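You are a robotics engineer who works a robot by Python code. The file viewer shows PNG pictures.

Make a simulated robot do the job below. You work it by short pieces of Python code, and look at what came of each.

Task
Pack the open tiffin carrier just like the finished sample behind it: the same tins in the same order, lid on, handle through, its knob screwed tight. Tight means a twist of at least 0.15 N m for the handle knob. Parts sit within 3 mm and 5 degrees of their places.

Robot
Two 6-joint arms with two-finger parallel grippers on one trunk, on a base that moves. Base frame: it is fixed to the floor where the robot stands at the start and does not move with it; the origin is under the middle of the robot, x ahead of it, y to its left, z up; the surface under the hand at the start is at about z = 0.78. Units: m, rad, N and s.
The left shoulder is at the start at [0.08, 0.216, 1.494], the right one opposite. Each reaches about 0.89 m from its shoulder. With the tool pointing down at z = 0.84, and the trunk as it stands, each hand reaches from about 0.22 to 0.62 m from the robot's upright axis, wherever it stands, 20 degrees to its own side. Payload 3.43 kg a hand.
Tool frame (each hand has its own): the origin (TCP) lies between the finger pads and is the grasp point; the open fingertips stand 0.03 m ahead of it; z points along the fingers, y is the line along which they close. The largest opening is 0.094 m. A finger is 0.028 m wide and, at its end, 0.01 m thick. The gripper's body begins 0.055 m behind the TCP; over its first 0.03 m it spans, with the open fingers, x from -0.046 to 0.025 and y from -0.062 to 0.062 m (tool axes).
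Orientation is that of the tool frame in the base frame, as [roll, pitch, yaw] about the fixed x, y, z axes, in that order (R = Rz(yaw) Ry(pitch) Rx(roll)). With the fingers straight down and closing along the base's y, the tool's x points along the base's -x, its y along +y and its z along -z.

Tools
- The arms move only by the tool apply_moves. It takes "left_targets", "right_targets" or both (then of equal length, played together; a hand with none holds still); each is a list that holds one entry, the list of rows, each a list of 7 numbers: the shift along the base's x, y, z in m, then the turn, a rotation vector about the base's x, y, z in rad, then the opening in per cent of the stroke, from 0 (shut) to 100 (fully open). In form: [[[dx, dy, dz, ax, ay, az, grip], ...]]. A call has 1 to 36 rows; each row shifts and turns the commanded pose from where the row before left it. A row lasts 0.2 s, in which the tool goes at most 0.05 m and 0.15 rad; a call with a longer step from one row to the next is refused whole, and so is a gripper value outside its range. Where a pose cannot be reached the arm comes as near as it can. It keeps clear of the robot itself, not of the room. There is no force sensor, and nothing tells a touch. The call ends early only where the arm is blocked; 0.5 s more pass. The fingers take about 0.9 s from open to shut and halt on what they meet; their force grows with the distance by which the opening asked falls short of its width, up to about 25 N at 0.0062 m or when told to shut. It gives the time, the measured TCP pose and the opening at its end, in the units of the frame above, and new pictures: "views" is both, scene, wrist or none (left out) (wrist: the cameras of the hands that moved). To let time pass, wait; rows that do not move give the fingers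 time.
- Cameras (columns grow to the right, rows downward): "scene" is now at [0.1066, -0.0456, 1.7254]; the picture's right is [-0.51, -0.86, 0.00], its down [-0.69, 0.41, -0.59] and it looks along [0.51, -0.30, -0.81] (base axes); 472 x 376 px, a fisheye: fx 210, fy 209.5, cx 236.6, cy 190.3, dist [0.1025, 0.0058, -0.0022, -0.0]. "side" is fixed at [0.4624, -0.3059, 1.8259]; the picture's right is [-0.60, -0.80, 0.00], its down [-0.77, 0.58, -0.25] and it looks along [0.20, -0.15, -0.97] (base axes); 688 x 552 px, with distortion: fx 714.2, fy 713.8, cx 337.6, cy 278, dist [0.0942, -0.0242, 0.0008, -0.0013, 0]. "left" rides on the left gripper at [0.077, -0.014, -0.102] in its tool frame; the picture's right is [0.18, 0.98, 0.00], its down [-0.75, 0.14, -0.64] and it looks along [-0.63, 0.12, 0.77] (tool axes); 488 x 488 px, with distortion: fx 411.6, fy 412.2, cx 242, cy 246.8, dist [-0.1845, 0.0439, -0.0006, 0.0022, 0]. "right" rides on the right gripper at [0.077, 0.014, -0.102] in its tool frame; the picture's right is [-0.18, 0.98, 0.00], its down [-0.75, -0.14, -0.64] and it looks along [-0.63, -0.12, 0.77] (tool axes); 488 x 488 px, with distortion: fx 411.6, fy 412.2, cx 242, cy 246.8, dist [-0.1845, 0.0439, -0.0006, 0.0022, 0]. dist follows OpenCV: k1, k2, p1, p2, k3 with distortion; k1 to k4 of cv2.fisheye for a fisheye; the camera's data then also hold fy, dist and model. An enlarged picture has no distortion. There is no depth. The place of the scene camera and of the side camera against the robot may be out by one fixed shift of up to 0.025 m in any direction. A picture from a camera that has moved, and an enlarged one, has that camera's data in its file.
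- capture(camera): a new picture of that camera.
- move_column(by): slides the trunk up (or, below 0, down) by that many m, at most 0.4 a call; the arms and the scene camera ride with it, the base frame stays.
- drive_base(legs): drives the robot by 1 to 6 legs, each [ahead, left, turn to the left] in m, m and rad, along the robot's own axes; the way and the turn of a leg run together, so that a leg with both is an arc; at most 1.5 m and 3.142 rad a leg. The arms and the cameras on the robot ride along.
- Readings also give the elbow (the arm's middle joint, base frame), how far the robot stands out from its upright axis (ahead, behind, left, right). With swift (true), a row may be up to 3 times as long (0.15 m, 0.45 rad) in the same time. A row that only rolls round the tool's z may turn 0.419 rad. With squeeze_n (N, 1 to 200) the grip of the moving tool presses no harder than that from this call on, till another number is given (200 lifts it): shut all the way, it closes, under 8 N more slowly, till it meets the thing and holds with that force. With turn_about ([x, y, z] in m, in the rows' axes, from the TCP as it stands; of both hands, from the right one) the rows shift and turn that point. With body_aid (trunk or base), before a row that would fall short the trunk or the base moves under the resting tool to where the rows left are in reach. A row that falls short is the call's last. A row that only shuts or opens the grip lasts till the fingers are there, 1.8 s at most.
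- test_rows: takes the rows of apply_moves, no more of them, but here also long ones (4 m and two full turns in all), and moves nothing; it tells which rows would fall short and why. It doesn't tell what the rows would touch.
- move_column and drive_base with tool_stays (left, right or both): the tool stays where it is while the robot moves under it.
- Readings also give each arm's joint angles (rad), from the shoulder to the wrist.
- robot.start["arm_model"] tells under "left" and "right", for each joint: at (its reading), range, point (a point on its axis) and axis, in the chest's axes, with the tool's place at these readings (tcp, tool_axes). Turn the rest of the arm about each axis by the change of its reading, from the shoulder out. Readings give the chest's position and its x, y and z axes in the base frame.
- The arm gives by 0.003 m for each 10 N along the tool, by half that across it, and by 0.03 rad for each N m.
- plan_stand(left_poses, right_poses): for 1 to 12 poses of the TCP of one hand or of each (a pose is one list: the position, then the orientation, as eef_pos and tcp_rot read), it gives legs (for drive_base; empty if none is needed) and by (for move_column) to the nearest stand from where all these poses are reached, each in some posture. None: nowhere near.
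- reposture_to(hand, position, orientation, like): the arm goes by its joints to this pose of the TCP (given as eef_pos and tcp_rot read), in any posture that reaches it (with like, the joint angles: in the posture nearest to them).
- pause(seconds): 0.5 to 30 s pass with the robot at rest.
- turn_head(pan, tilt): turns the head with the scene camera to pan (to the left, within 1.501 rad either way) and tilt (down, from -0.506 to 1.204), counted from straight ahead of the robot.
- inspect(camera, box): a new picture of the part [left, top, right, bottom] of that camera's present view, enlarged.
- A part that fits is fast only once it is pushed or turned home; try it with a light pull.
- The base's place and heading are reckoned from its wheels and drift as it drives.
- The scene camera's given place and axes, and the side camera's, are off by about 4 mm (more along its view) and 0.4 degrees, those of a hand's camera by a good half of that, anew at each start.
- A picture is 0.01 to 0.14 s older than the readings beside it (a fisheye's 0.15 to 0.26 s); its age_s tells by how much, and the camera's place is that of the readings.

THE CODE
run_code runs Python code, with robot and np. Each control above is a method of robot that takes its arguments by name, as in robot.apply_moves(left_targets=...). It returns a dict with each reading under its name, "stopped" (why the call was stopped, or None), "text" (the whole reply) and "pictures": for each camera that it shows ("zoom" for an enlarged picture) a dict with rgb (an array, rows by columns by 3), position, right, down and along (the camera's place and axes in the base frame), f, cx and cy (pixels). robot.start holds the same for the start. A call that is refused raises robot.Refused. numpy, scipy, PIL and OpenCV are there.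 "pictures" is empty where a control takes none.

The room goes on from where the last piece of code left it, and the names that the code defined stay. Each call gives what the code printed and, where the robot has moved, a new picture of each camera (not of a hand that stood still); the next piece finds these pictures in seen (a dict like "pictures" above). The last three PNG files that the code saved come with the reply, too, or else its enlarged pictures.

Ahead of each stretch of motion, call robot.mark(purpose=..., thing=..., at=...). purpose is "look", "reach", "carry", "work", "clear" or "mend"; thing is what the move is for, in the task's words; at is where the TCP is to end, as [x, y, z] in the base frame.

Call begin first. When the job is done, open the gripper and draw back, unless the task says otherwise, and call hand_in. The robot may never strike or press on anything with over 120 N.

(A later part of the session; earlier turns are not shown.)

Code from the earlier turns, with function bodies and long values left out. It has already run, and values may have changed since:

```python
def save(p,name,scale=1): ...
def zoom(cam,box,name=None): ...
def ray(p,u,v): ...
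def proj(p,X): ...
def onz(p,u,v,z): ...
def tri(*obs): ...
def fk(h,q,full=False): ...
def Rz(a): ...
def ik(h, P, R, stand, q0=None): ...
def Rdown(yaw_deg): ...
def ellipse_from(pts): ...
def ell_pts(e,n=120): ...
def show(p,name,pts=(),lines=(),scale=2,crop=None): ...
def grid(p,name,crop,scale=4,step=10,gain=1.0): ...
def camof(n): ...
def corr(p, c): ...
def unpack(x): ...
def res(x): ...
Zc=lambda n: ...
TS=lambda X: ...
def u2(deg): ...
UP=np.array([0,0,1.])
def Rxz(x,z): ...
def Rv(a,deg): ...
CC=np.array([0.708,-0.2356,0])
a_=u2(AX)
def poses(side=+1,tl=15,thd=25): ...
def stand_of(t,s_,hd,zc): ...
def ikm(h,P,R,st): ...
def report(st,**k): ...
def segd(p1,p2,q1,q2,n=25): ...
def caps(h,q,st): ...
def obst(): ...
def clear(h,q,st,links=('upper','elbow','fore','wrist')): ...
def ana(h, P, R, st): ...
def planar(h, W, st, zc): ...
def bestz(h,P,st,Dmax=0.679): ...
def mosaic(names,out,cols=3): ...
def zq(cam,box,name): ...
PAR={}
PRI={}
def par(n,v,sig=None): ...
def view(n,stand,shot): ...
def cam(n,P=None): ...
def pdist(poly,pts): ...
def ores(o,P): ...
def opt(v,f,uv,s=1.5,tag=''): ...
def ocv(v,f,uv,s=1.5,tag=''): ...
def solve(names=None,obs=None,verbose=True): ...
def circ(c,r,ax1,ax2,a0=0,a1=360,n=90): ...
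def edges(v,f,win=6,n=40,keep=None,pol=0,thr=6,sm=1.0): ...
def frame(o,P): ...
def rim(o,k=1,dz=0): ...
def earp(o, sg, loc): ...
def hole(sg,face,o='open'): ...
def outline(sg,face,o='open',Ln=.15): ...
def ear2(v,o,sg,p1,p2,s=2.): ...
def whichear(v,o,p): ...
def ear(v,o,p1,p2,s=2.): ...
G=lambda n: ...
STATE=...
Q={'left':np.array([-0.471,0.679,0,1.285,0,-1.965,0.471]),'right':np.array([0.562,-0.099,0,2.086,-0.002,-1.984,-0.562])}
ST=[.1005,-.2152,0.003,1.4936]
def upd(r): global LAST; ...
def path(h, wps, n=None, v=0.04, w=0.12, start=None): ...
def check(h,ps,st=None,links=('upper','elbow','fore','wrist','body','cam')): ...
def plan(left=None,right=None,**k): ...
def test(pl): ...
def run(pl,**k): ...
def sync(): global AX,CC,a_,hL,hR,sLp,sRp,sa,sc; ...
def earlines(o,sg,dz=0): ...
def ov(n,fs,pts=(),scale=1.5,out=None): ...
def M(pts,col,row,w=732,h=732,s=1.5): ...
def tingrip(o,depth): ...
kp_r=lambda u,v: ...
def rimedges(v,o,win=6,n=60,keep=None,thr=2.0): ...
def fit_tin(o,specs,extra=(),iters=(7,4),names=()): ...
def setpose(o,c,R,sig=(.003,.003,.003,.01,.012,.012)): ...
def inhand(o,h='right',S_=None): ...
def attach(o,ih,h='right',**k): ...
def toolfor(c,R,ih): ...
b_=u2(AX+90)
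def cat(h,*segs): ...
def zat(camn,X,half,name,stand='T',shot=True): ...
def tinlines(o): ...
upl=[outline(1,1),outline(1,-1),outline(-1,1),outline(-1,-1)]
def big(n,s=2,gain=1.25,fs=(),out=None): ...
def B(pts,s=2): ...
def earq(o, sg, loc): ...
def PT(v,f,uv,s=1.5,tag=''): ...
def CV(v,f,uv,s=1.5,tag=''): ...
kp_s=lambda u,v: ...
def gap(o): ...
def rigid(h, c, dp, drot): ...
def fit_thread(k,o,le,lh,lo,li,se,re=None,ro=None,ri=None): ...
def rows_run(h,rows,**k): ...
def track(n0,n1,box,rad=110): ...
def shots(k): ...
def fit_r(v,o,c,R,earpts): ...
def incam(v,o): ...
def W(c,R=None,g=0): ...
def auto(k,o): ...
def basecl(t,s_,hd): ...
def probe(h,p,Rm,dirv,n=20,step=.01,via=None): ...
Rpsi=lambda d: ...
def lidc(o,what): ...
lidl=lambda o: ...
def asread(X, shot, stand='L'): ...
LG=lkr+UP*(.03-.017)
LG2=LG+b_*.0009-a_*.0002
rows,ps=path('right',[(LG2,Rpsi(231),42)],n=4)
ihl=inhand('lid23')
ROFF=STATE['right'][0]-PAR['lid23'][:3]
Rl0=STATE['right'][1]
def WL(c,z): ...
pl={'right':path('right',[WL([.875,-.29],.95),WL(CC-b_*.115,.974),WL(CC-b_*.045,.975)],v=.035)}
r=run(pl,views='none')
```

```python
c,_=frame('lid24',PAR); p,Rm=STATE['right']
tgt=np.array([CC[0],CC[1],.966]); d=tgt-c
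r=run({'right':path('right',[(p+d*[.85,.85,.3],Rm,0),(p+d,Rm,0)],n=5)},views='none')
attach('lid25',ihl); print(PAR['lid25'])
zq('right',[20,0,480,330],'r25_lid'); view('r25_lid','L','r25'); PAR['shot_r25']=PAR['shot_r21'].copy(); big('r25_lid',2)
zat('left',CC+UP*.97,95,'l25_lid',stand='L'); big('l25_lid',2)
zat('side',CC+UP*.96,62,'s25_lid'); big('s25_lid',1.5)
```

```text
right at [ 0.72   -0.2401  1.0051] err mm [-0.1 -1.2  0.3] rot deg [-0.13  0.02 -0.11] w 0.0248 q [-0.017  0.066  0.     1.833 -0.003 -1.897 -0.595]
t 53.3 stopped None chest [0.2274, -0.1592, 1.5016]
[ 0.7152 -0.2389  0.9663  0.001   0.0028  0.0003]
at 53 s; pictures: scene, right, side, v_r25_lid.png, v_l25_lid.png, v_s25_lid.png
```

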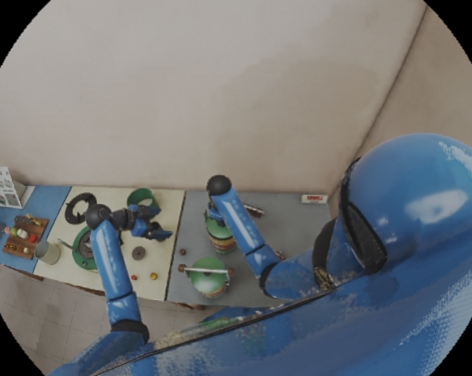

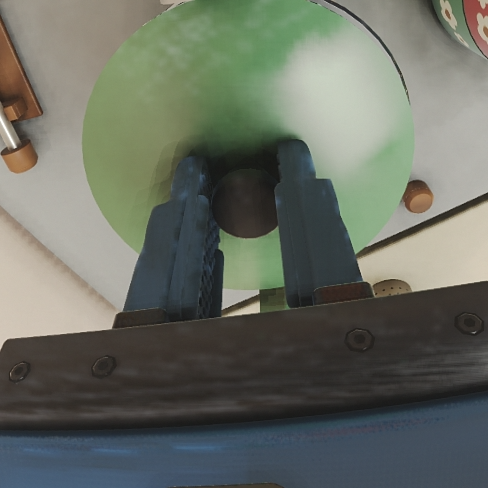

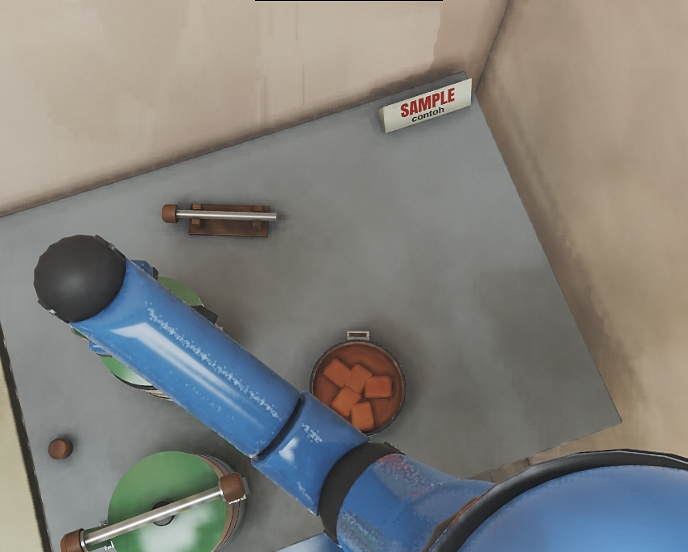

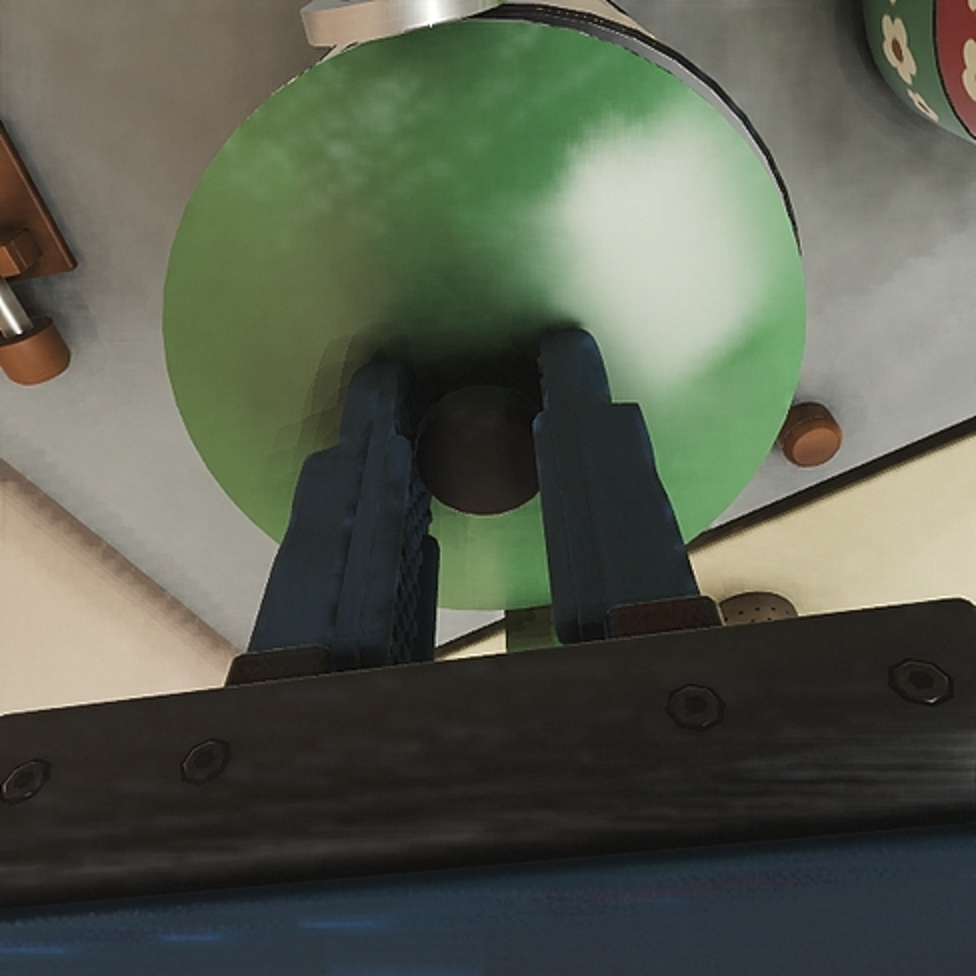

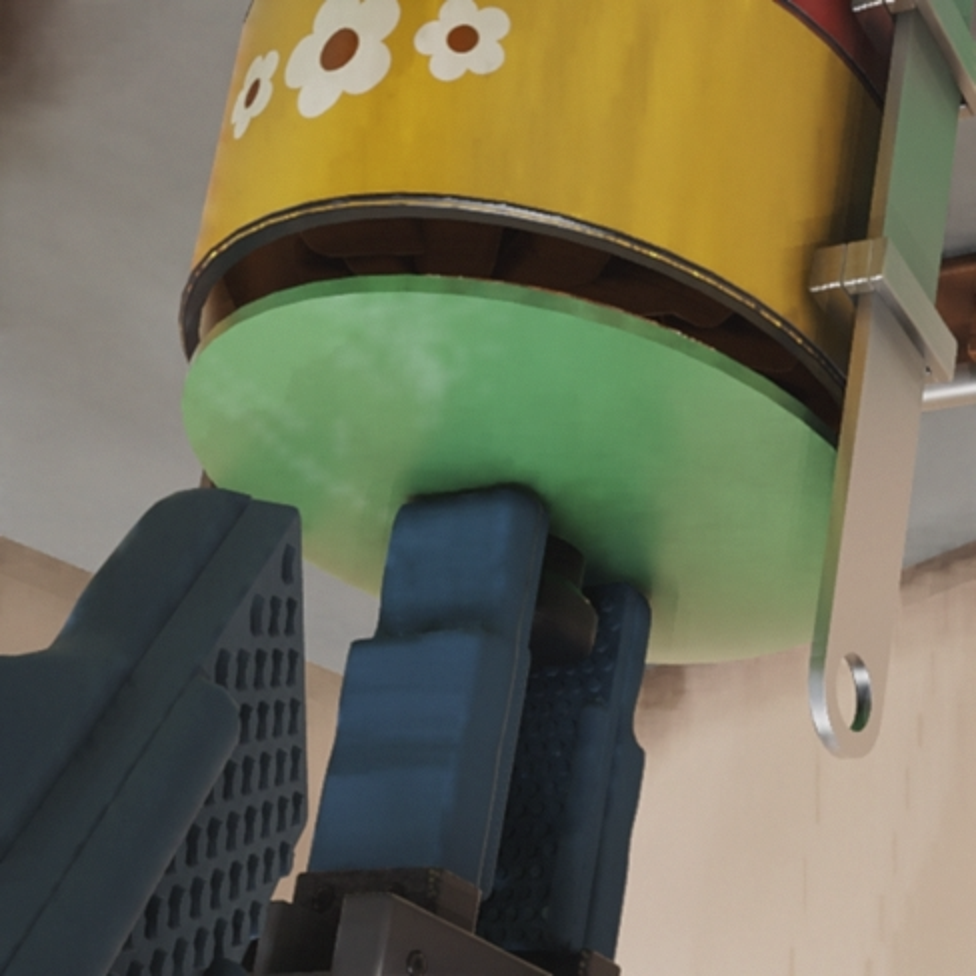

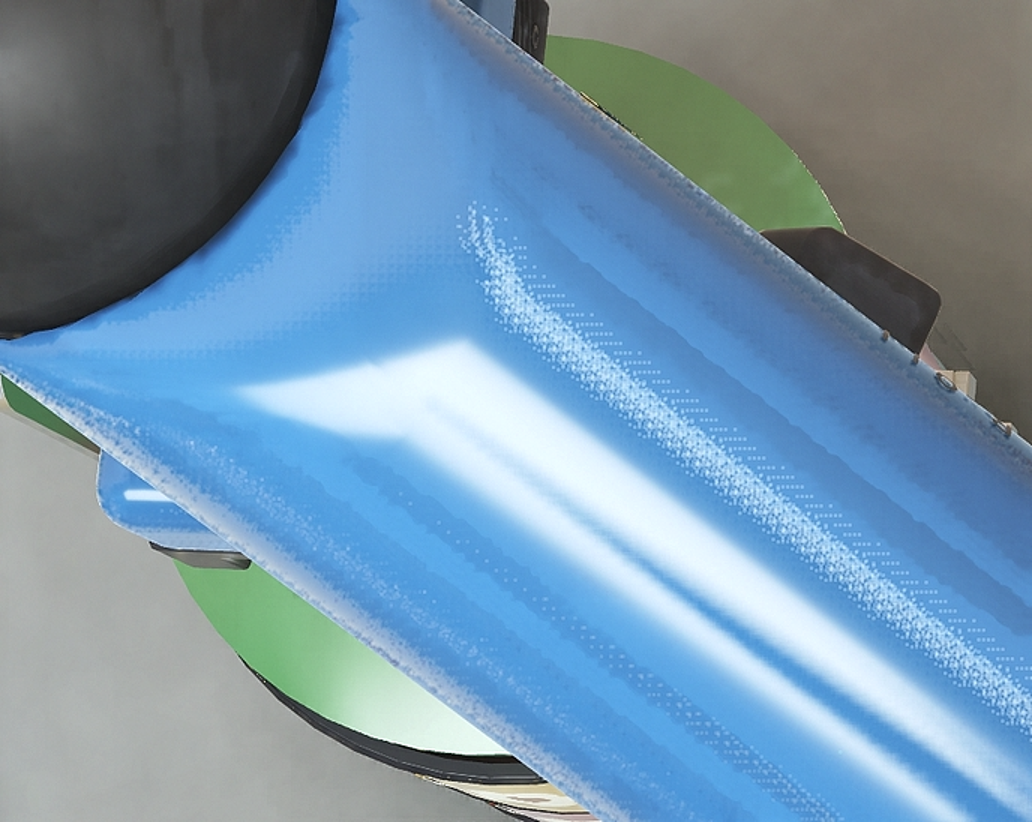

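```python
par('yelS',[*PAR['open'][:2],.951,PAR['open'][2],0,0],[.001,.001,.002,.01,.004,.004]); PRI['lid25']=(PAR['lid25'].copy(),np.array([.003,.003,.003,1e-4,.008,.008]))
par('shot_l25',np.zeros(6),[.001]*3+[.002]*3); par('shot_r25',PAR['shot_r21'],[.002]*3+[.003]*3)
e20=rimedges('s20_open','yelS',win=4,keep=lambda u,v:u<500)
def bead(o): 
    def f(P): c,R=frame(o,P); return circ(c-R[:,2]*.0015,P['lidd'][0]-.0002,R[:,0],R[:,1])
    return f
ob=[CV('s20_open',rim('yelS',1),e20,1.2),PT('s20_open',earq('yelS',-1,[('O',-1,0),('O',1,0)]),B([(751,411),(760,293)],1.3),1.5),
CV('s25_lid',lidc('lid25','top'),B([(570,37),(650,52),(720,88),(790,148),(838,220),(180,572)],1.5),1.5),CV('s25_lid',lidc('lid25','bot'),B([(240,657),(320,718),(400,747),(490,756)],1.5),1.5),
CV('l25_lid',lidc('lid25','top'),B([(400,292),(560,310),(700,362),(800,425),(183,405),(205,470),(330,570),(700,664),(790,655)]),1.2),CV('l25_lid',lidc('lid25','bot'),B([(400,275),(560,293),(700,344),(260,300)]),1.2),
CV('l25_lid',hole(1,1),B([(852,653),(872,693),(857,732),(837,690)]),.7),CV('l25_lid',outline(1,1),B([(866,320),(824,660),(921,410),(885,690),(850,757),(900,60)]),1.2),CV('l25_lid',rim('yelS',1),B([(400,218),(560,240),(700,296),(230,272),(200,330)]),1.5),
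CV('r25_lid',lidc('lid25','top'),B([(163,320),(200,180),(300,75),(500,20),(650,62),(760,160),(805,300),(780,440),(710,527),(480,610),(210,470)]),1.),CV('r25_lid',bead('yelS'),B([(530,4),(650,42),(750,128),(795,225)]),1.5),
CV('r25_lid',outline(-1,-1),B([(312,46),(380,40)]),2),CV('r25_lid',outline(1,-1),B([(505,630)]),1.5)]
solve(['yelS','lid25','shot_l25','shot_r25'],ob)
d=PAR['lid25'][:3]-PAR['yelS'][:3]; print('lid - rim: a %.2f b %.2f z %.2f'%(d@a_*1e3,d@b_*1e3,d[2]*1e3),np.degrees(PAR['lid25'][4:]))
```

```text
cost 21.0 n 134
  yelS [ 0.715  -0.2384  0.9522  0.8815  0.0015  0.0019] +- [0.0001 0.0001 0.0004 0.0043 0.0037 0.0032]
  lid25 [ 0.7183 -0.2405  0.9659  0.001   0.0024 -0.0078] +- [0.0002 0.0001 0.0003 0.0001 0.0039 0.0046]
  shot_l25 [ 0.0002 -0.      0.0003  0.0004 -0.0012 -0.0002] +- [0.0006 0.0006 0.0006 0.0017 0.0019 0.0017]
  shot_r25 [-0.0006 -0.0035  0.0001 -0.0019 -0.0005  0.    ] +- [0.0005 0.0004 0.0005 0.0029 0.0028 0.0029]
s20_open: 0.3 | s20_open: 0.4 | s25_lid: 1.0 | s25_lid: 1.1 | l25_lid: 1.3 | l25_lid: 0.7 | l25_lid: 0.4 | l25_lid: 1.3 | l25_lid: 1.2 | r25_lid: 0.7 | r25_lid: 1.4 | r25_lid: 1.0 | r25_lid: 0.1
lid - rim: a 0.44 b -3.93 z 13.72 [ 0.1381 -0.4496]
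at 53 s; pictures: none, as the robot has not moved
```

```python
ihl=inhand('lid25'); p,Rm=STATE['right']
r=run({'right':path('right',[(p+b_*.0039-a_*.0004-UP*.003,Rm,0)],n=2)},views='none')
attach('lid26',ihl)
zq('right',[20,0,480,330],'r26_lid'); view('r26_lid','L','r26'); big('r26_lid',2)
zat('left',CC+UP*.97,95,'l26_lid',stand='L'); big('l26_lid',2)
zat('side',CC+UP*.96,62,'s26_lid'); big('s26_lid',1.5)
```

```text
right at [ 0.7174 -0.2384  1.0027] err mm [ 0.7 -0.5  0.6] rot deg [ 0.09 -0.07 -0.  ] w 0.0248 q [-0.023  0.056  0.     1.836 -0.003 -1.892 -0.59 ]
t 54.0 stopped None chest [0.2274, -0.1592, 1.5016]
at 54 s; pictures: scene, right, side, v_r26_lid.png, v_l26_lid.png, v_s26_lid.png
```

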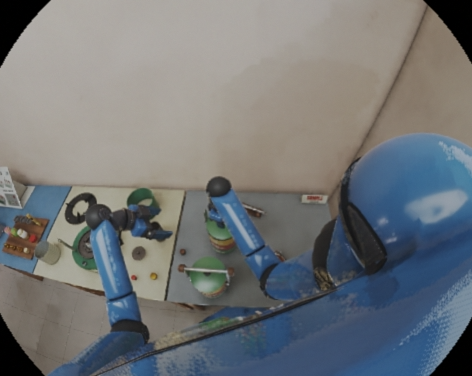

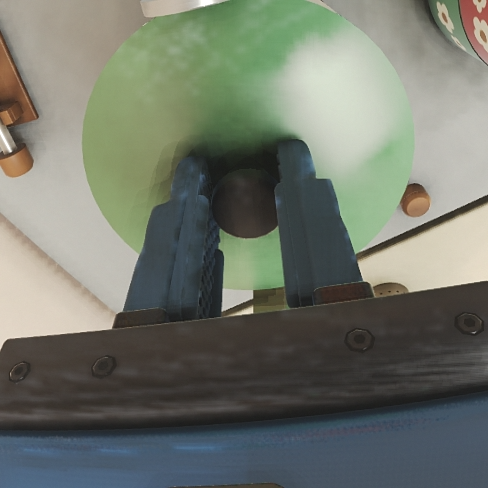

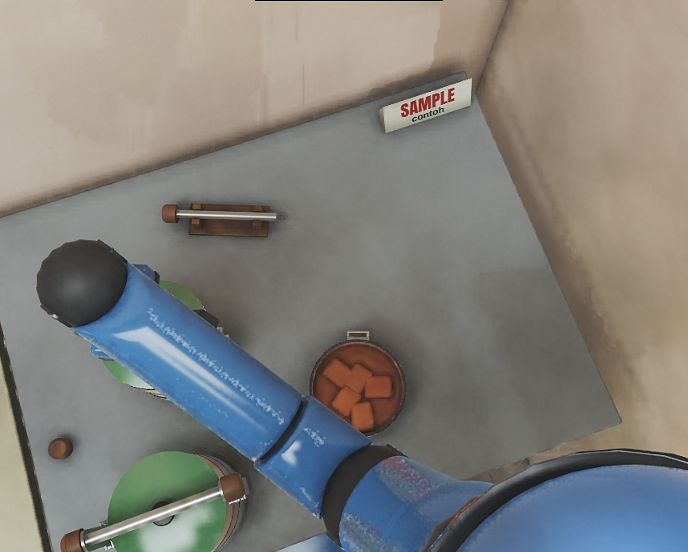

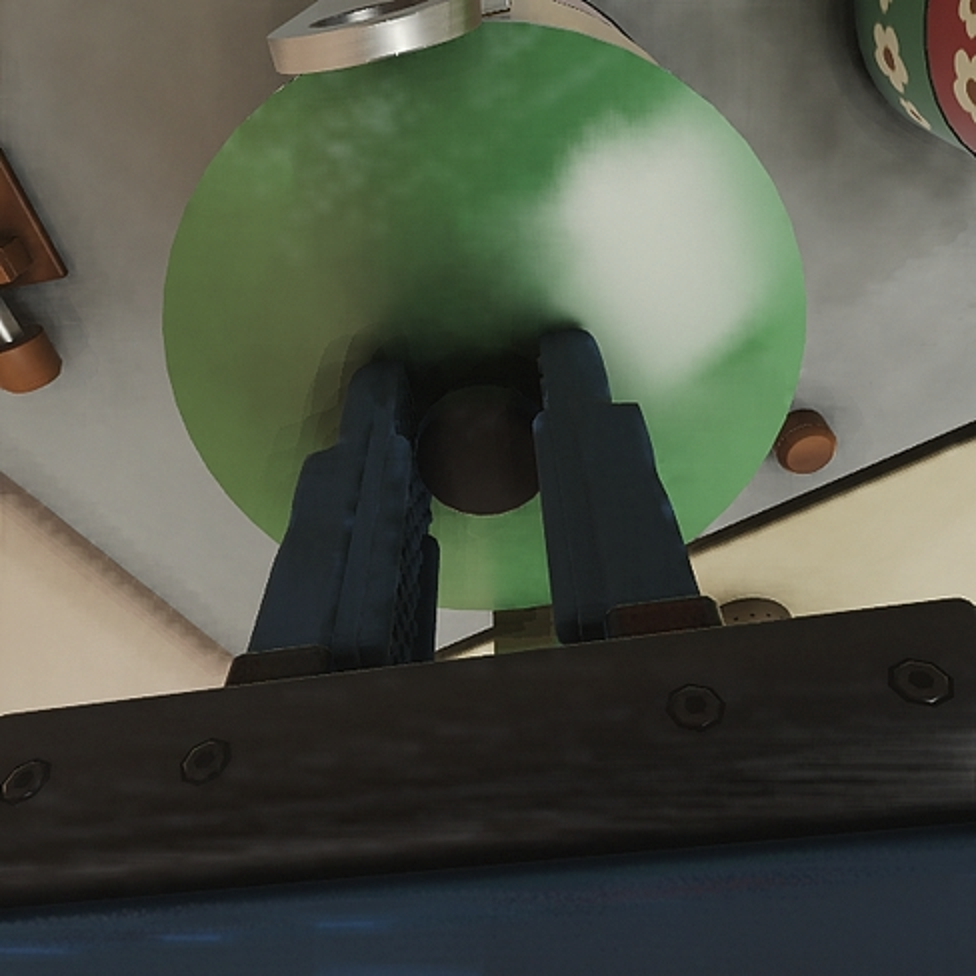

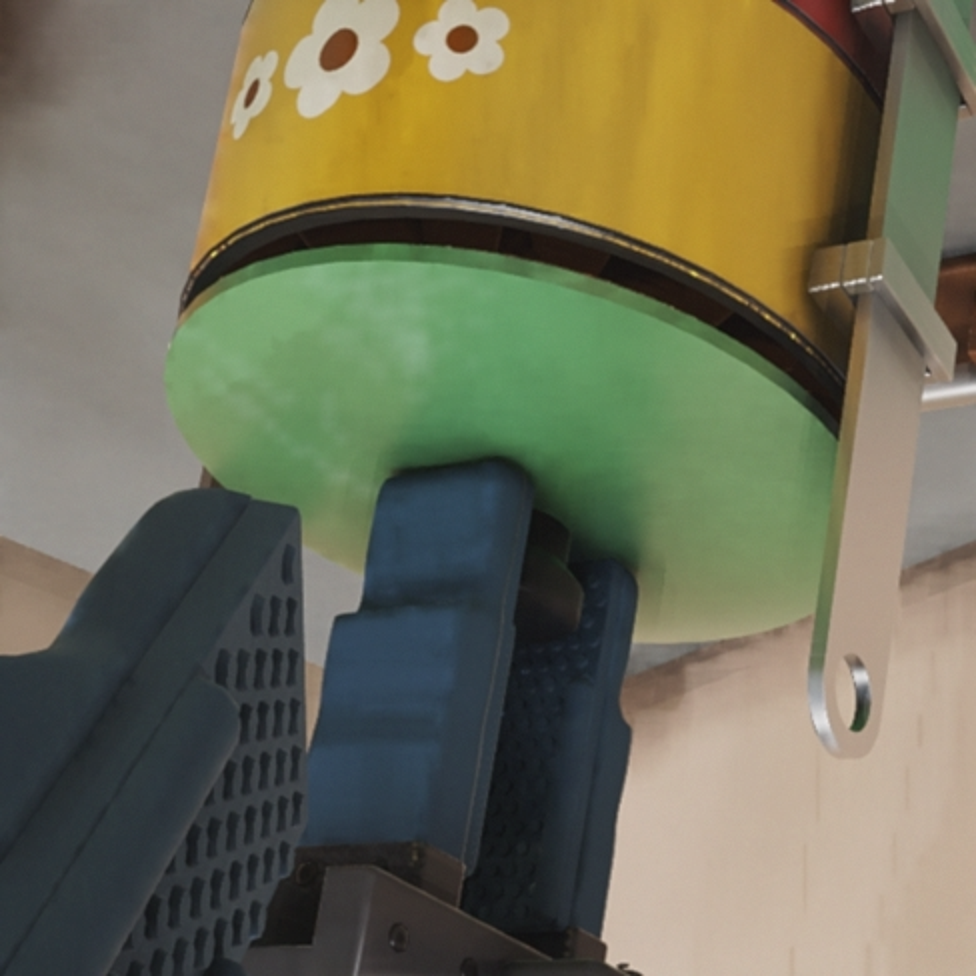

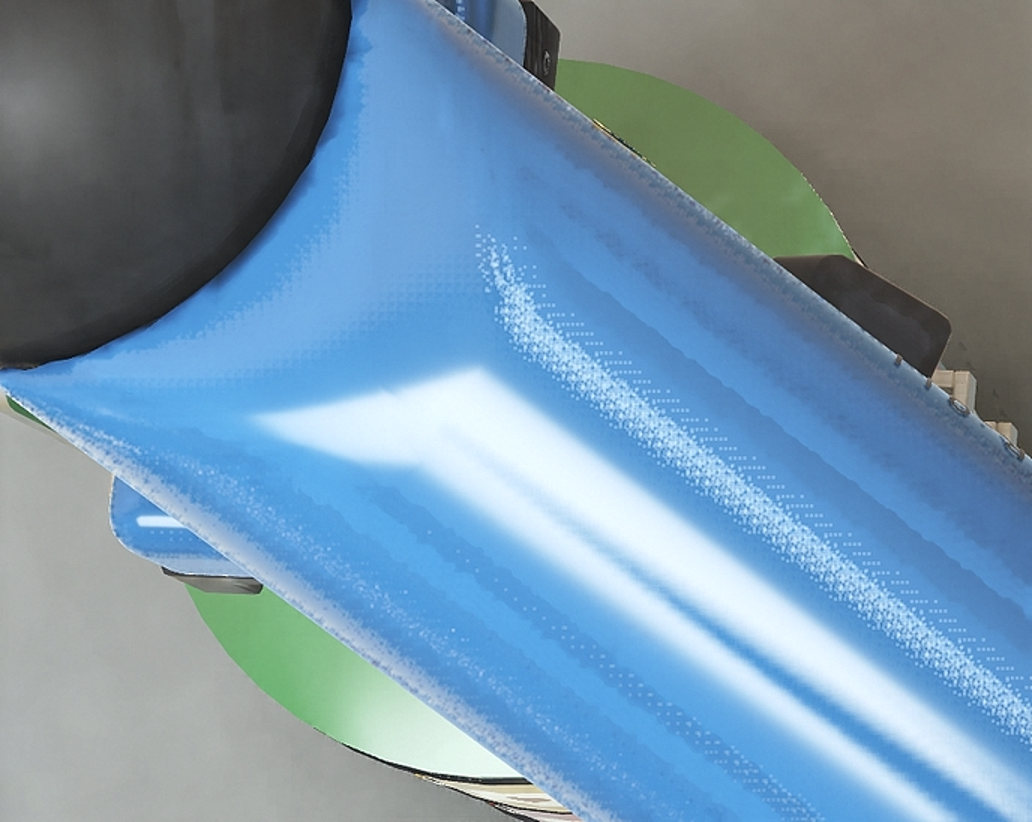

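```python
PRI['lid26']=(PAR['lid26'].copy(),np.array([.003,.003,.003,1e-4,.002,.002])); par('shot_l26',PAR['shot_l25'],[.001]*3+[.002]*3)
ob=[CV('s26_lid',lidc('lid26','top'),B([(582,60),(662,76),(732,113),(802,173),(850,246),(190,592)],1.5),1.5),CV('s26_lid',lidc('lid26','bot'),B([(252,680),(332,740),(412,769),(502,778)],1.5),1.5),
CV('l26_lid',lidc('lid26','top'),B([(385,261),(545,280),(685,334),(785,399),(165,378),(315,546),(685,642),(775,632)]),1.2),CV('l26_lid',hole(1,1),B([(851,654),(871,694),(856,733),(836,691)]),.7),CV('l26_lid',rim('yelS',1),B([(399,219),(559,241),(699,297),(229,273)]),1.5)]
solve(['lid26','shot_l26'],ob,verbose=False)
d=PAR['lid26'][:3]-PAR['yelS'][:3]; print('lid - rim: a %.2f b %.2f z %.2f'%(d@a_*1e3,d@b_*1e3,d[2]*1e3))
ihl=inhand('lid26')
if np.hypot(*d[:2])<.0015:
    robot.mark(purpose='work',thing='lid',at=[0.717,-0.238,0.992])
    dz=d[2]-.003+.003
    r=rows_run('right',[[-d[0],-d[1],-.001,0,0,0,0]]+[[0,0,-(dz-.001)/4,0,0,0,0]]*4,views='none')
    zat('left',CC+UP*.97,95,'l27_lid',stand='L'); big('l27_lid',2)
    zq('right',[20,0,480,330],'r27_lid'); view('r27_lid','L','r27'); big('r27_lid',2)
```

```text
lid - rim: a -0.96 b -0.58 z 10.12
right [ 0.7161 -0.2382  0.9948] rpy [-3.14, 0.0, -2.254] w 0.0249 q [-0.026  0.054  0.     1.815 -0.002 -1.868 -0.586] t 55.2 stopped None
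at 55 s; pictures: scene, right, side, v_l27_lid.png, v_r27_lid.png
```

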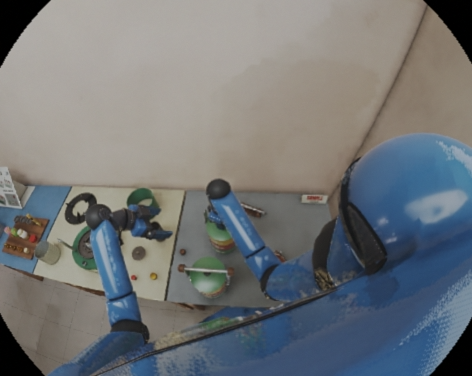

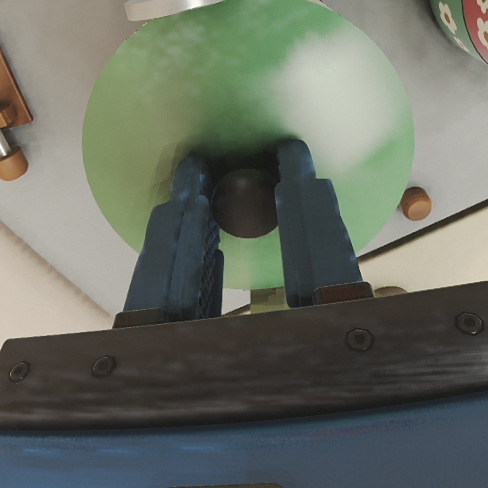

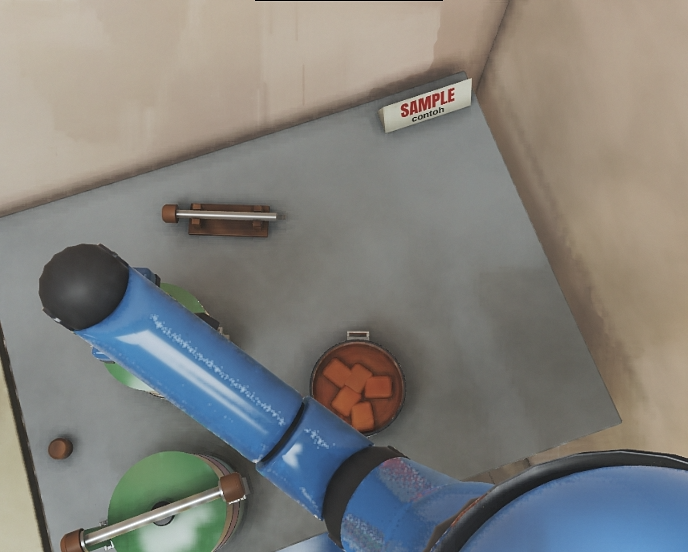

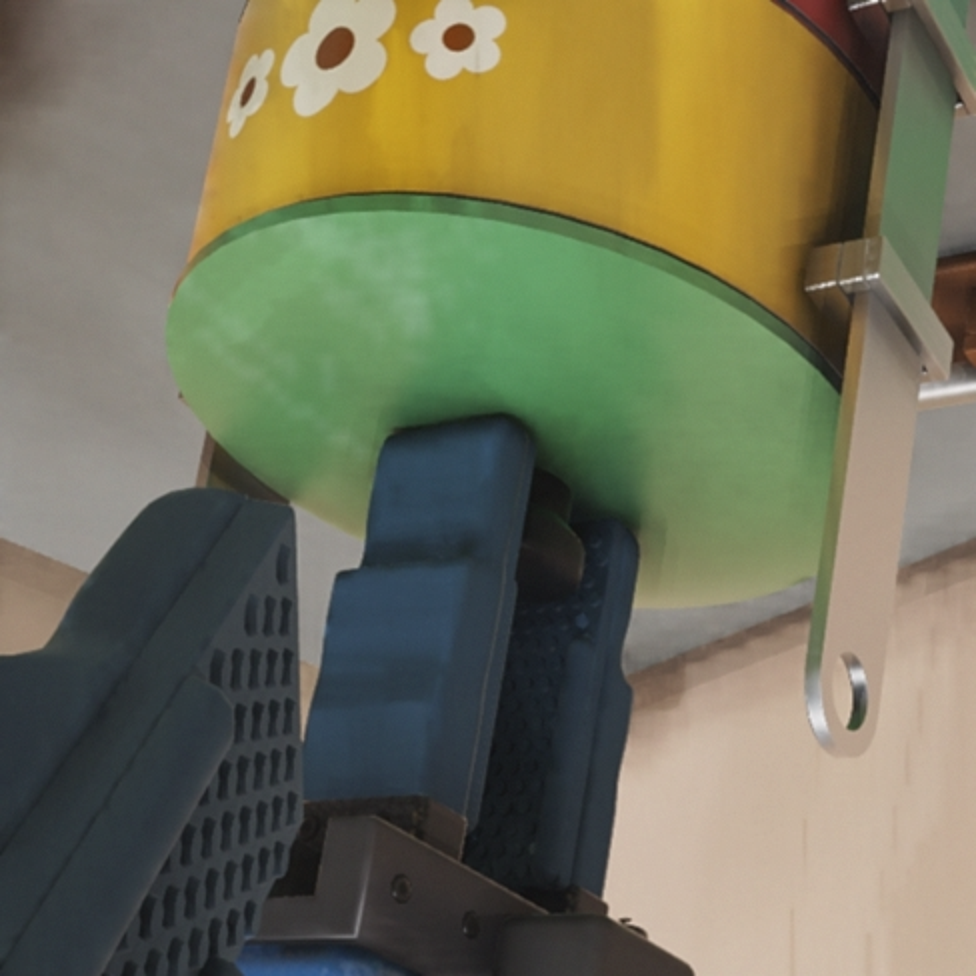

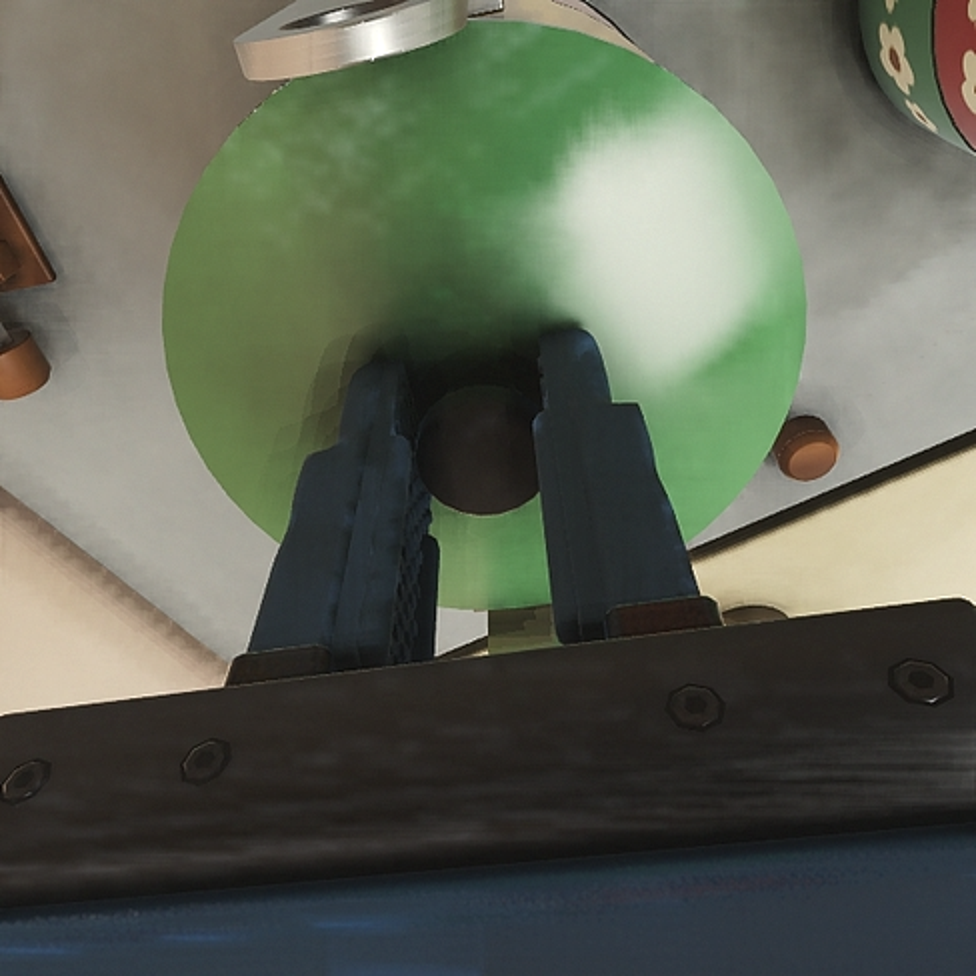

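```python
r=rows_run('right',[[0,0,-.0025,0,0,0,0]],views='none'); z1=STATE['right'][0][2]
zat('left',CC+UP*.97,95,'l28_lid',stand='L'); print(track('l27_lid','l28_lid',(100,90,330,140),20),track('l27_lid','l28_lid',(110,5,260,65),20))
# handle model
par('han',[.888,-.3492,.8095,np.radians(52),0,0]); par('hand',[.006,.1445,.157,.0137,.018,.004],[.0003,.002,.002,.0005,.002,.0003])  # rod r, shank length, tip, head r, head cylinder, thread r
def hc(o,what):
    def f(P):
        c,R=frame(o,P); d=P['hand']; x,r_={'face':(0,d[3]),'back':(d[4],d[3]),'root':(0,d[0]),'sh':(-d[1]+.0015,d[0]),'tipc':(-d[2]+.001,d[5])}[what]
        return circ(c+R[:,0]*x,r_,R[:,1],R[:,2],n=50)
    return f
def hside(o,v,sg,r_i=0,x0=0,x1=-.144):
    def f(P):
        c,R=frame(o,P); pc=cam(v,P)['position']; w=pc-c; w=w-R[:,0]*(w@R[:,0]); D=np.linalg.norm(w); w/=D; n=np.cross(R[:,0],w); r_=P['hand'][r_i]
        off=r_*(sg*n*np.sqrt(1-(r_/D)**2)+w*r_/D); return c+off+np.linspace(x0,x1,30)[:,None]*R[:,0]
    return f
def hsides(o,v,pts,s=1.2,**k):
    pts=np.atleast_2d(np.array(pts,float)); sg=min((1,-1),key=lambda s_:np.abs(pdist(proj(cam(v),hside(o,v,s_,**k)(PAR)),pts)).mean()); return CV(v,hside(o,v,sg,**k),pts,s,'side')
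def htip(o): return lambda P:frame(o,P)[0]-frame(o,P)[1][:,0]*P['hand'][2]
hl=lambda o,v:[hc(o,w) for w in('face','back','sh','tipc')]+[hside(o,v,1),hside(o,v,-1)]
par('shot_r20',[-.002,0,0,0,0,0],[.003,.003,.001]+[.002]*3); PRI['han']=(PAR['han'].copy(),np.array([.005]*3+[.05,.005,.005]))
ob=[CV('s_head',hc('han','face'),[(255,123),(226,220),(255,338),(236,160),(232,300),(273,175)],2),CV('s_head',hc('han','back'),[(125,119),(125,335)],2),hsides('han','s_head',[(300,187),(400,189),(680,198)],2),hsides('han','s_head',[(300,279),(400,282),(680,288)],2),
hsides('han','s_tip',[(20,212),(230,218),(350,221)],2),hsides('han','s_tip',[(20,304),(240,309),(350,312)],2),CV('s_tip',hc('han','sh'),[(362,222),(353,270),(358,311)],2),CV('s_tip',hc('han','tipc'),[(455,242),(451,270),(454,299)],2),
CV('r20_head',hc('han','face'),B([(241,460),(330,535),(460,485),(506,385),(420,317),(262,510)],1.5),1.5),CV('r20_head',hc('han','back'),B([(559,500),(500,600),(400,634),(340,617)],1.5),1.5),
hsides('han','r20_head',B([(62,5),(220,290),(310,435)],1.5)),hsides('han','r20_head',B([(212,5),(370,295),(420,388)],1.5)),hsides('han','r20_tip',B([(212,335),(290,470),(440,725)],1.5)),hsides('han','r20_tip',B([(350,262),(450,450),(600,727)],1.5)),
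CV('r20_tip',hc('han','sh'),B([(209,325),(250,333),(310,305),(345,257)],1.5),1.5),CV('r20_tip',hc('han','tipc'),B([(157,183),(190,185),(225,166),(242,142)],1.5),1.5),
hsides('han','l2_handle',M([(880,1159),(1020,1137),(1160,1117)],1,1),2),hsides('han','l2_handle',M([(880,1197),(1020,1176),(1160,1155)],1,1),2),PT('l2_handle',htip('han'),M([(809,1190)],1,1),3)]
solve(['han','hand','shot_r20'],ob); print(np.degrees(PAR['han'][3:]))
```

```text
right [ 0.7161 -0.2382  0.9948] rpy [-3.14, 0.001, -2.254] w 0.0246 q [-0.024  0.054  0.     1.812  0.    -1.864 -0.588] t 55.7 stopped None
(array([ 2.0381, -2.2373], dtype=float32), 0.9504218101501465) (array([ 1.8623, -2.0048], dtype=float32), 0.9905866980552673)
cost 26.7 n 82
  han [ 0.8892 -0.3496  0.8092  0.8967  0.006  -0.0044] +- [0.0003 0.0001 0.0006 0.0018 0.0056 0.0056]
  hand [0.0059 0.1466 0.1582 0.0138 0.0158 0.004 ] +- [0.     0.0002 0.0002 0.0001 0.0003 0.0002]
  shot_r20 [-0.0013 -0.0008  0.      0.0004 -0.0004 -0.0003] +- [0.0006 0.0006 0.0008 0.0019 0.0019 0.0013]
s_head: 2.2 | s_head: 1.3 | s_head:side 0.5 | s_head:side 1.3 | s_tip:side 0.5 | s_tip:side 1.3 | s_tip: 1.6 | s_tip: 1.6 | r20_head: 0.6 | r20_head: 1.7 | r20_head:side 1.8 | r20_head:side 0.2 | r20_tip:side 3.0 | r20_tip:side 0.9 | r20_tip: 0.7 | r20_tip: 1.8 | l2_handle:side 0.8 | l2_handle:side 3.4 | l2_handle: 1.6
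[51.3769  0.3412 -0.2547]
at 56 s; pictures: scene, side, 244_zoom.png
```

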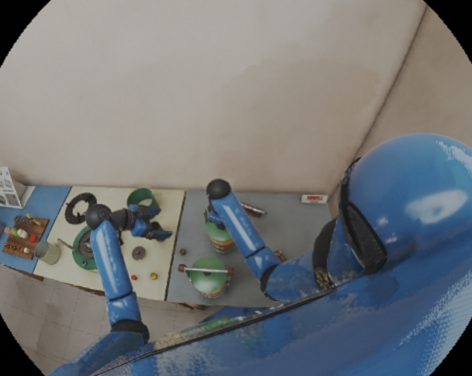

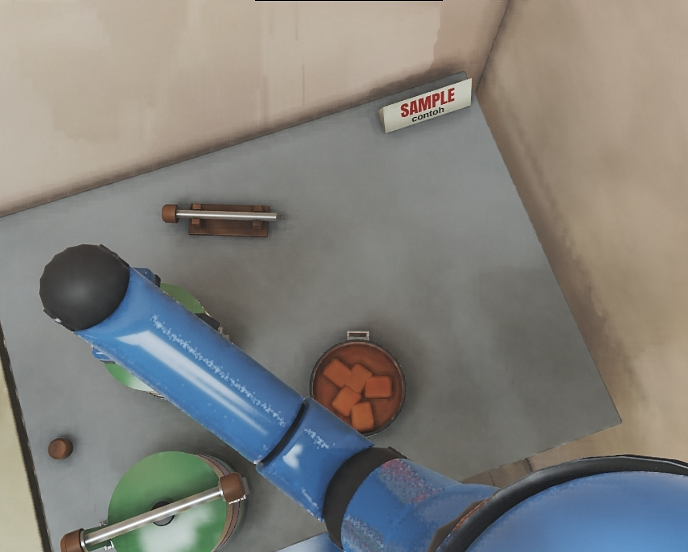

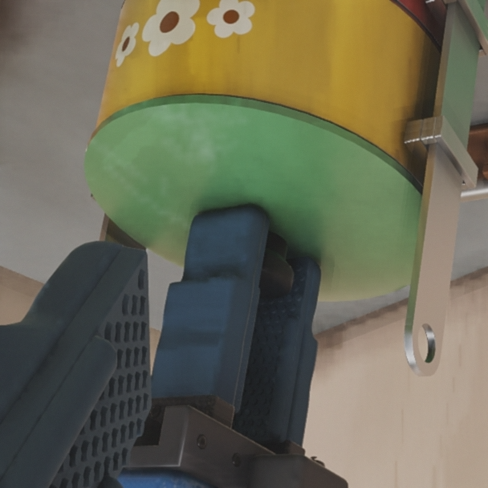

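```python
hcn,hRm=frame('han',PAR); hyaw=np.degrees(PAR['han'][3])
HG=hcn+hRm[:,0]*.013+UP*.020+[.0045,.001,0]; HR=Rpsi(hyaw+180)
for zc in(1.445,1.44,1.435):
    st=ST[:3]+[zc]; q,e,m=ik('right',HG,HR,st,Q['right']); print(zc,q,e,clear('right',q,st,('upper','elbow','fore')))
robot.mark(purpose='clear',thing='lid',at=[0.716,-0.238,1.03])
r=rows_run('right',[[0,0,.0045,0,0,0,0],[0,0,0,0,0,0,50]],views='none')
p,Rm=STATE['right']; dz=ST[3]-1.44
pl={'right':path('right',[(p+UP*.032-b_*.004,Rm,52),(p+UP*.036-b_*.09,HR,55),(HG+UP*(dz+.035),HR,56)],v=.04)}
check('right',pl['right'][1]); print(np.array([q for q,_ in pl['right'][1]]))
robot.mark(purpose='reach',thing='handle',at=[float(x) for x in HG])
r=run(pl,views='none')
zat('left',CC+UP*.97,95,'l29_lid',stand='L'); zat('scene',CC+UP*.93,30,'h29_c',stand='L'); zat('side',CC+UP*.97,70,'s29_lid')
r=upd(robot.move_column(by=-float(dz))); print(STATE['right'][0],ST)
zq('right',[110,0,390,280],'r30_h'); view('r30_h','L','r30'); PAR['shot_r30']=PAR['shot_r21'].copy(); big('r30_h',2,fs=hl('han','r30_h')); big('l29_lid',1.5); big('h29_c',1.5)
```

```text
1.445 [ 0.2531  0.7246  0.      0.423   0.0001 -1.1477 -0.8808] 1.5436560152141002e-12 (np.float64(0.07455159295906195), 'fore-uR')
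1.44 [ 0.2531  0.6963  0.      0.4962  0.0001 -1.1927 -0.8808] 6.004855688442688e-10 (np.float64(0.06624560773106385), 'fore-uR')
1.435 [ 0.2531  0.6755  0.      0.5535  0.0001 -1.2292 -0.8808] 6.485927202991933e-12 (np.float64(0.05928851272312145), 'fore-uR')
right [ 0.7177 -0.2385  0.9944] rpy [-3.14, 0.003, -2.258] w 0.0467 q [-0.024  0.051  0.     1.817  0.    -1.864 -0.588] t 56.6 stopped None
right 9 rows; ik err 0.0000 margin 0.04 clear 0.052 body-uL q end [ 0.25  0.6   0.    0.8   0.   -1.39 -0.88]
[[ 0.7187 -0.2393  1.0155]
 [ 0.7264 -0.2461  1.0278]
 [ 0.7566 -0.2731  1.0299]
 [ 0.7896 -0.2967  1.0304]
 [ 0.8166 -0.3107  1.0226]
 [ 0.8432 -0.3231  1.003 ]
 [ 0.8691 -0.3326  0.9738]
 [ 0.8906 -0.3374  0.9433]
 [ 0.9018 -0.3385  0.9255]]
right at [ 0.8983 -0.3363  0.9257] err mm [-3.5  2.2  0.2] rot deg [-0.23 -0.01  0.34] w 0.0519 q [ 0.253  0.585  0.     0.817 -0.003 -1.401 -0.881]
t 59.1 stopped None chest [0.2268, -0.1605, 1.5012]
[ 0.8994 -0.3366  0.8638] [0.2262, -0.1613, 0.269, 1.4449]
at 60 s; pictures: scene, right, left, side, v_r30_h.png, v_l29_lid.png, v_h29_c.png
```

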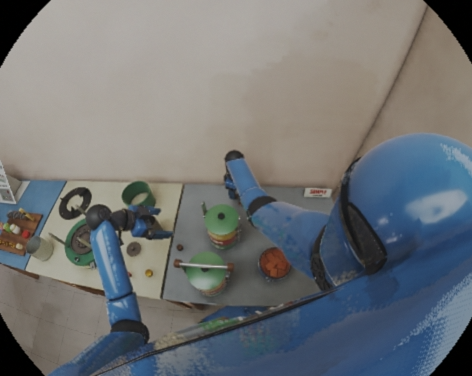

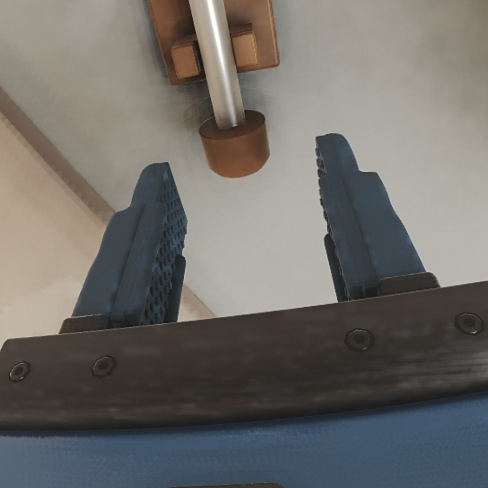

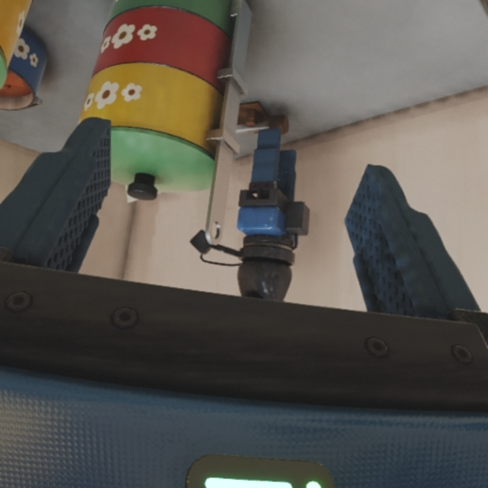

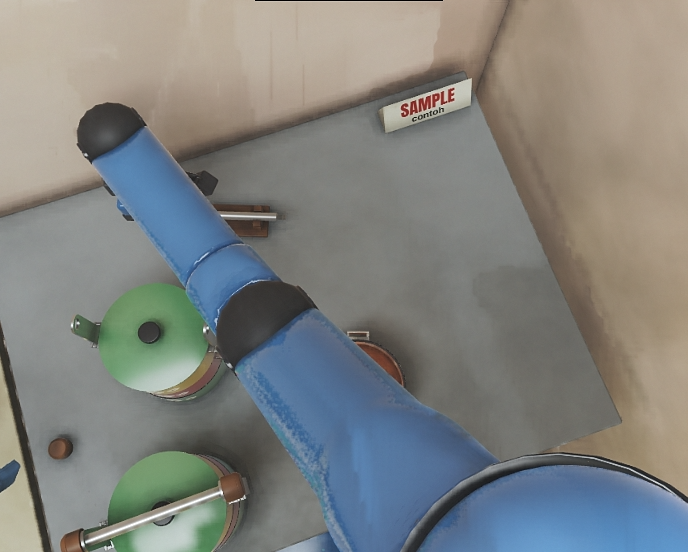

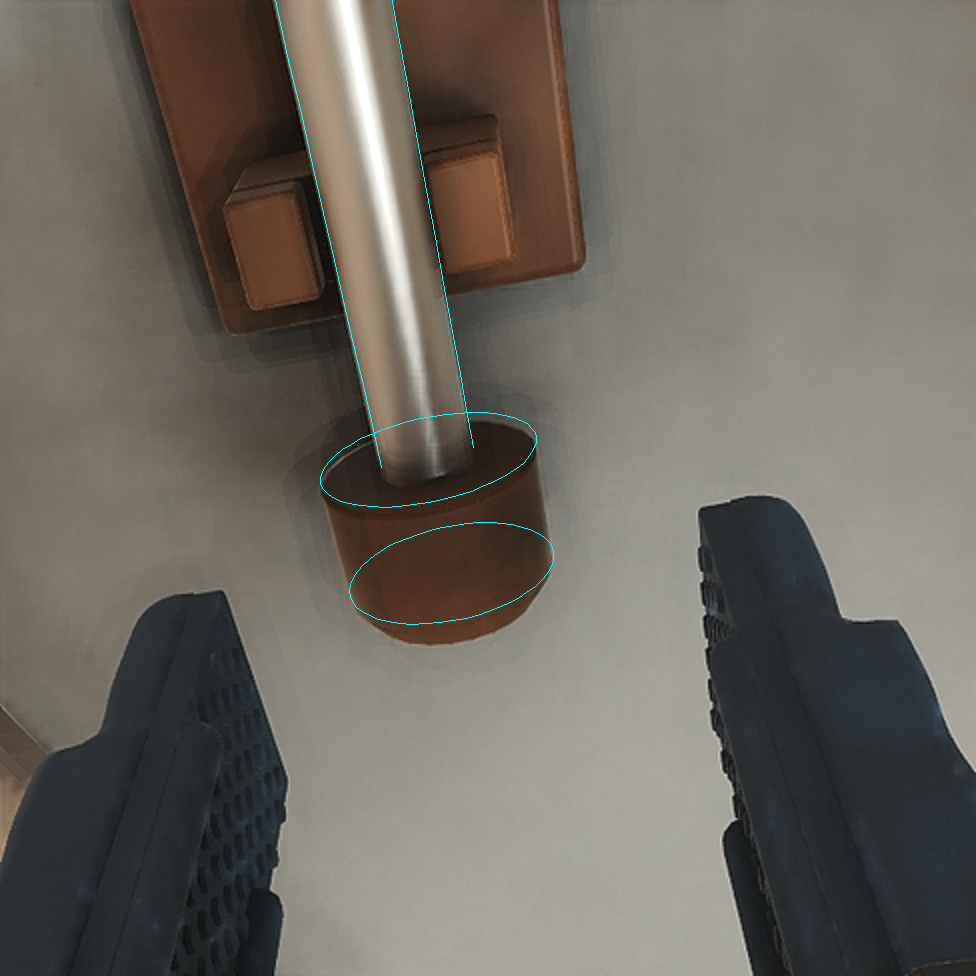

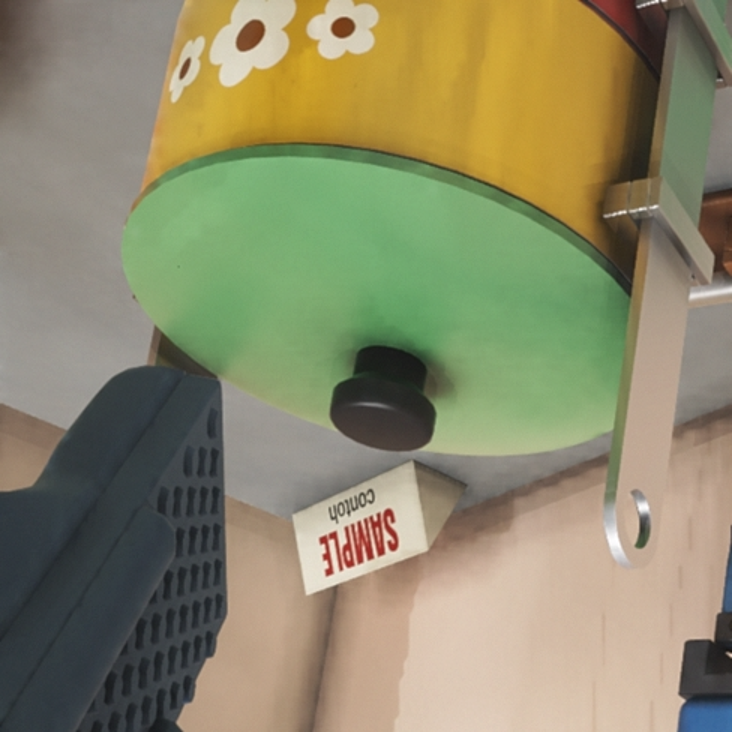

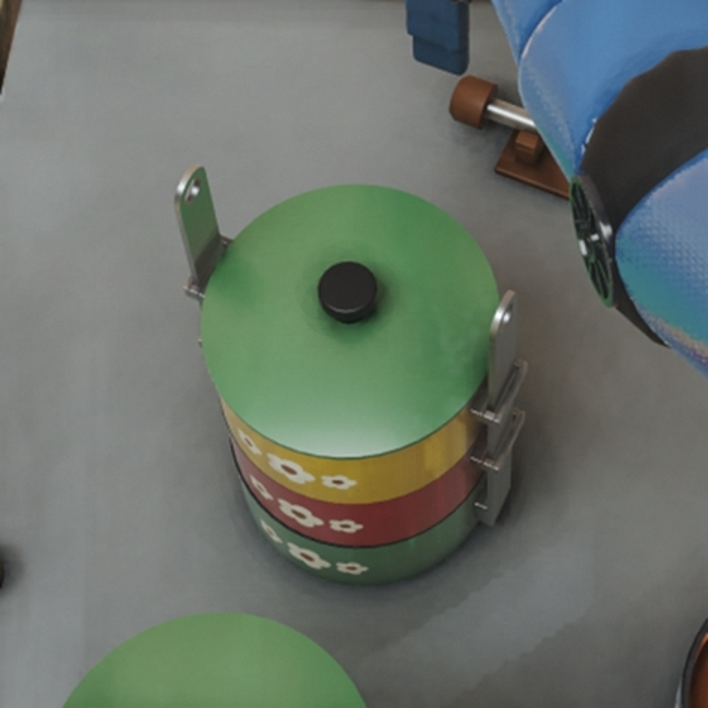

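```python
HG=asread(hcn+hRm[:,0]*.0143+UP*.020,'r30'); print(HG)
rows,ps=path('right',[(HG,HR,42)],n=3); rows.append([0,0,0,0,0,0,0]); ps.append(ps[-1])
check('right',ps,links=('upper','elbow','fore'))
r=run({'right':(rows,ps)},views='none')
zq('right',[110,0,390,280],'r31_h'); view('r31_h','L','r31'); PAR['shot_r31']=PAR['shot_r21'].copy(); big('r31_h',2,fs=hl('han','r31_h'))
S31=STATE['right']
```

```text
[ 0.903  -0.3374  0.8286]
right 4 rows; ik err 0.0000 margin 0.37 clear 0.062 fore-uR q end [ 0.25  0.73  0.    0.4   0.   -1.14 -0.88]
right at [ 0.9045 -0.3375  0.8297] err mm [ 1.5 -0.1  1.1] rot deg [-0.08  0.18 -0.24] w 0.0269 q [ 0.255  0.695  0.     0.497 -0.003 -1.196 -0.874]
t 62.0 stopped None chest [0.2274, -0.161, 1.4413]
at 62 s; pictures: scene, right, side, v_r31_h.png
```

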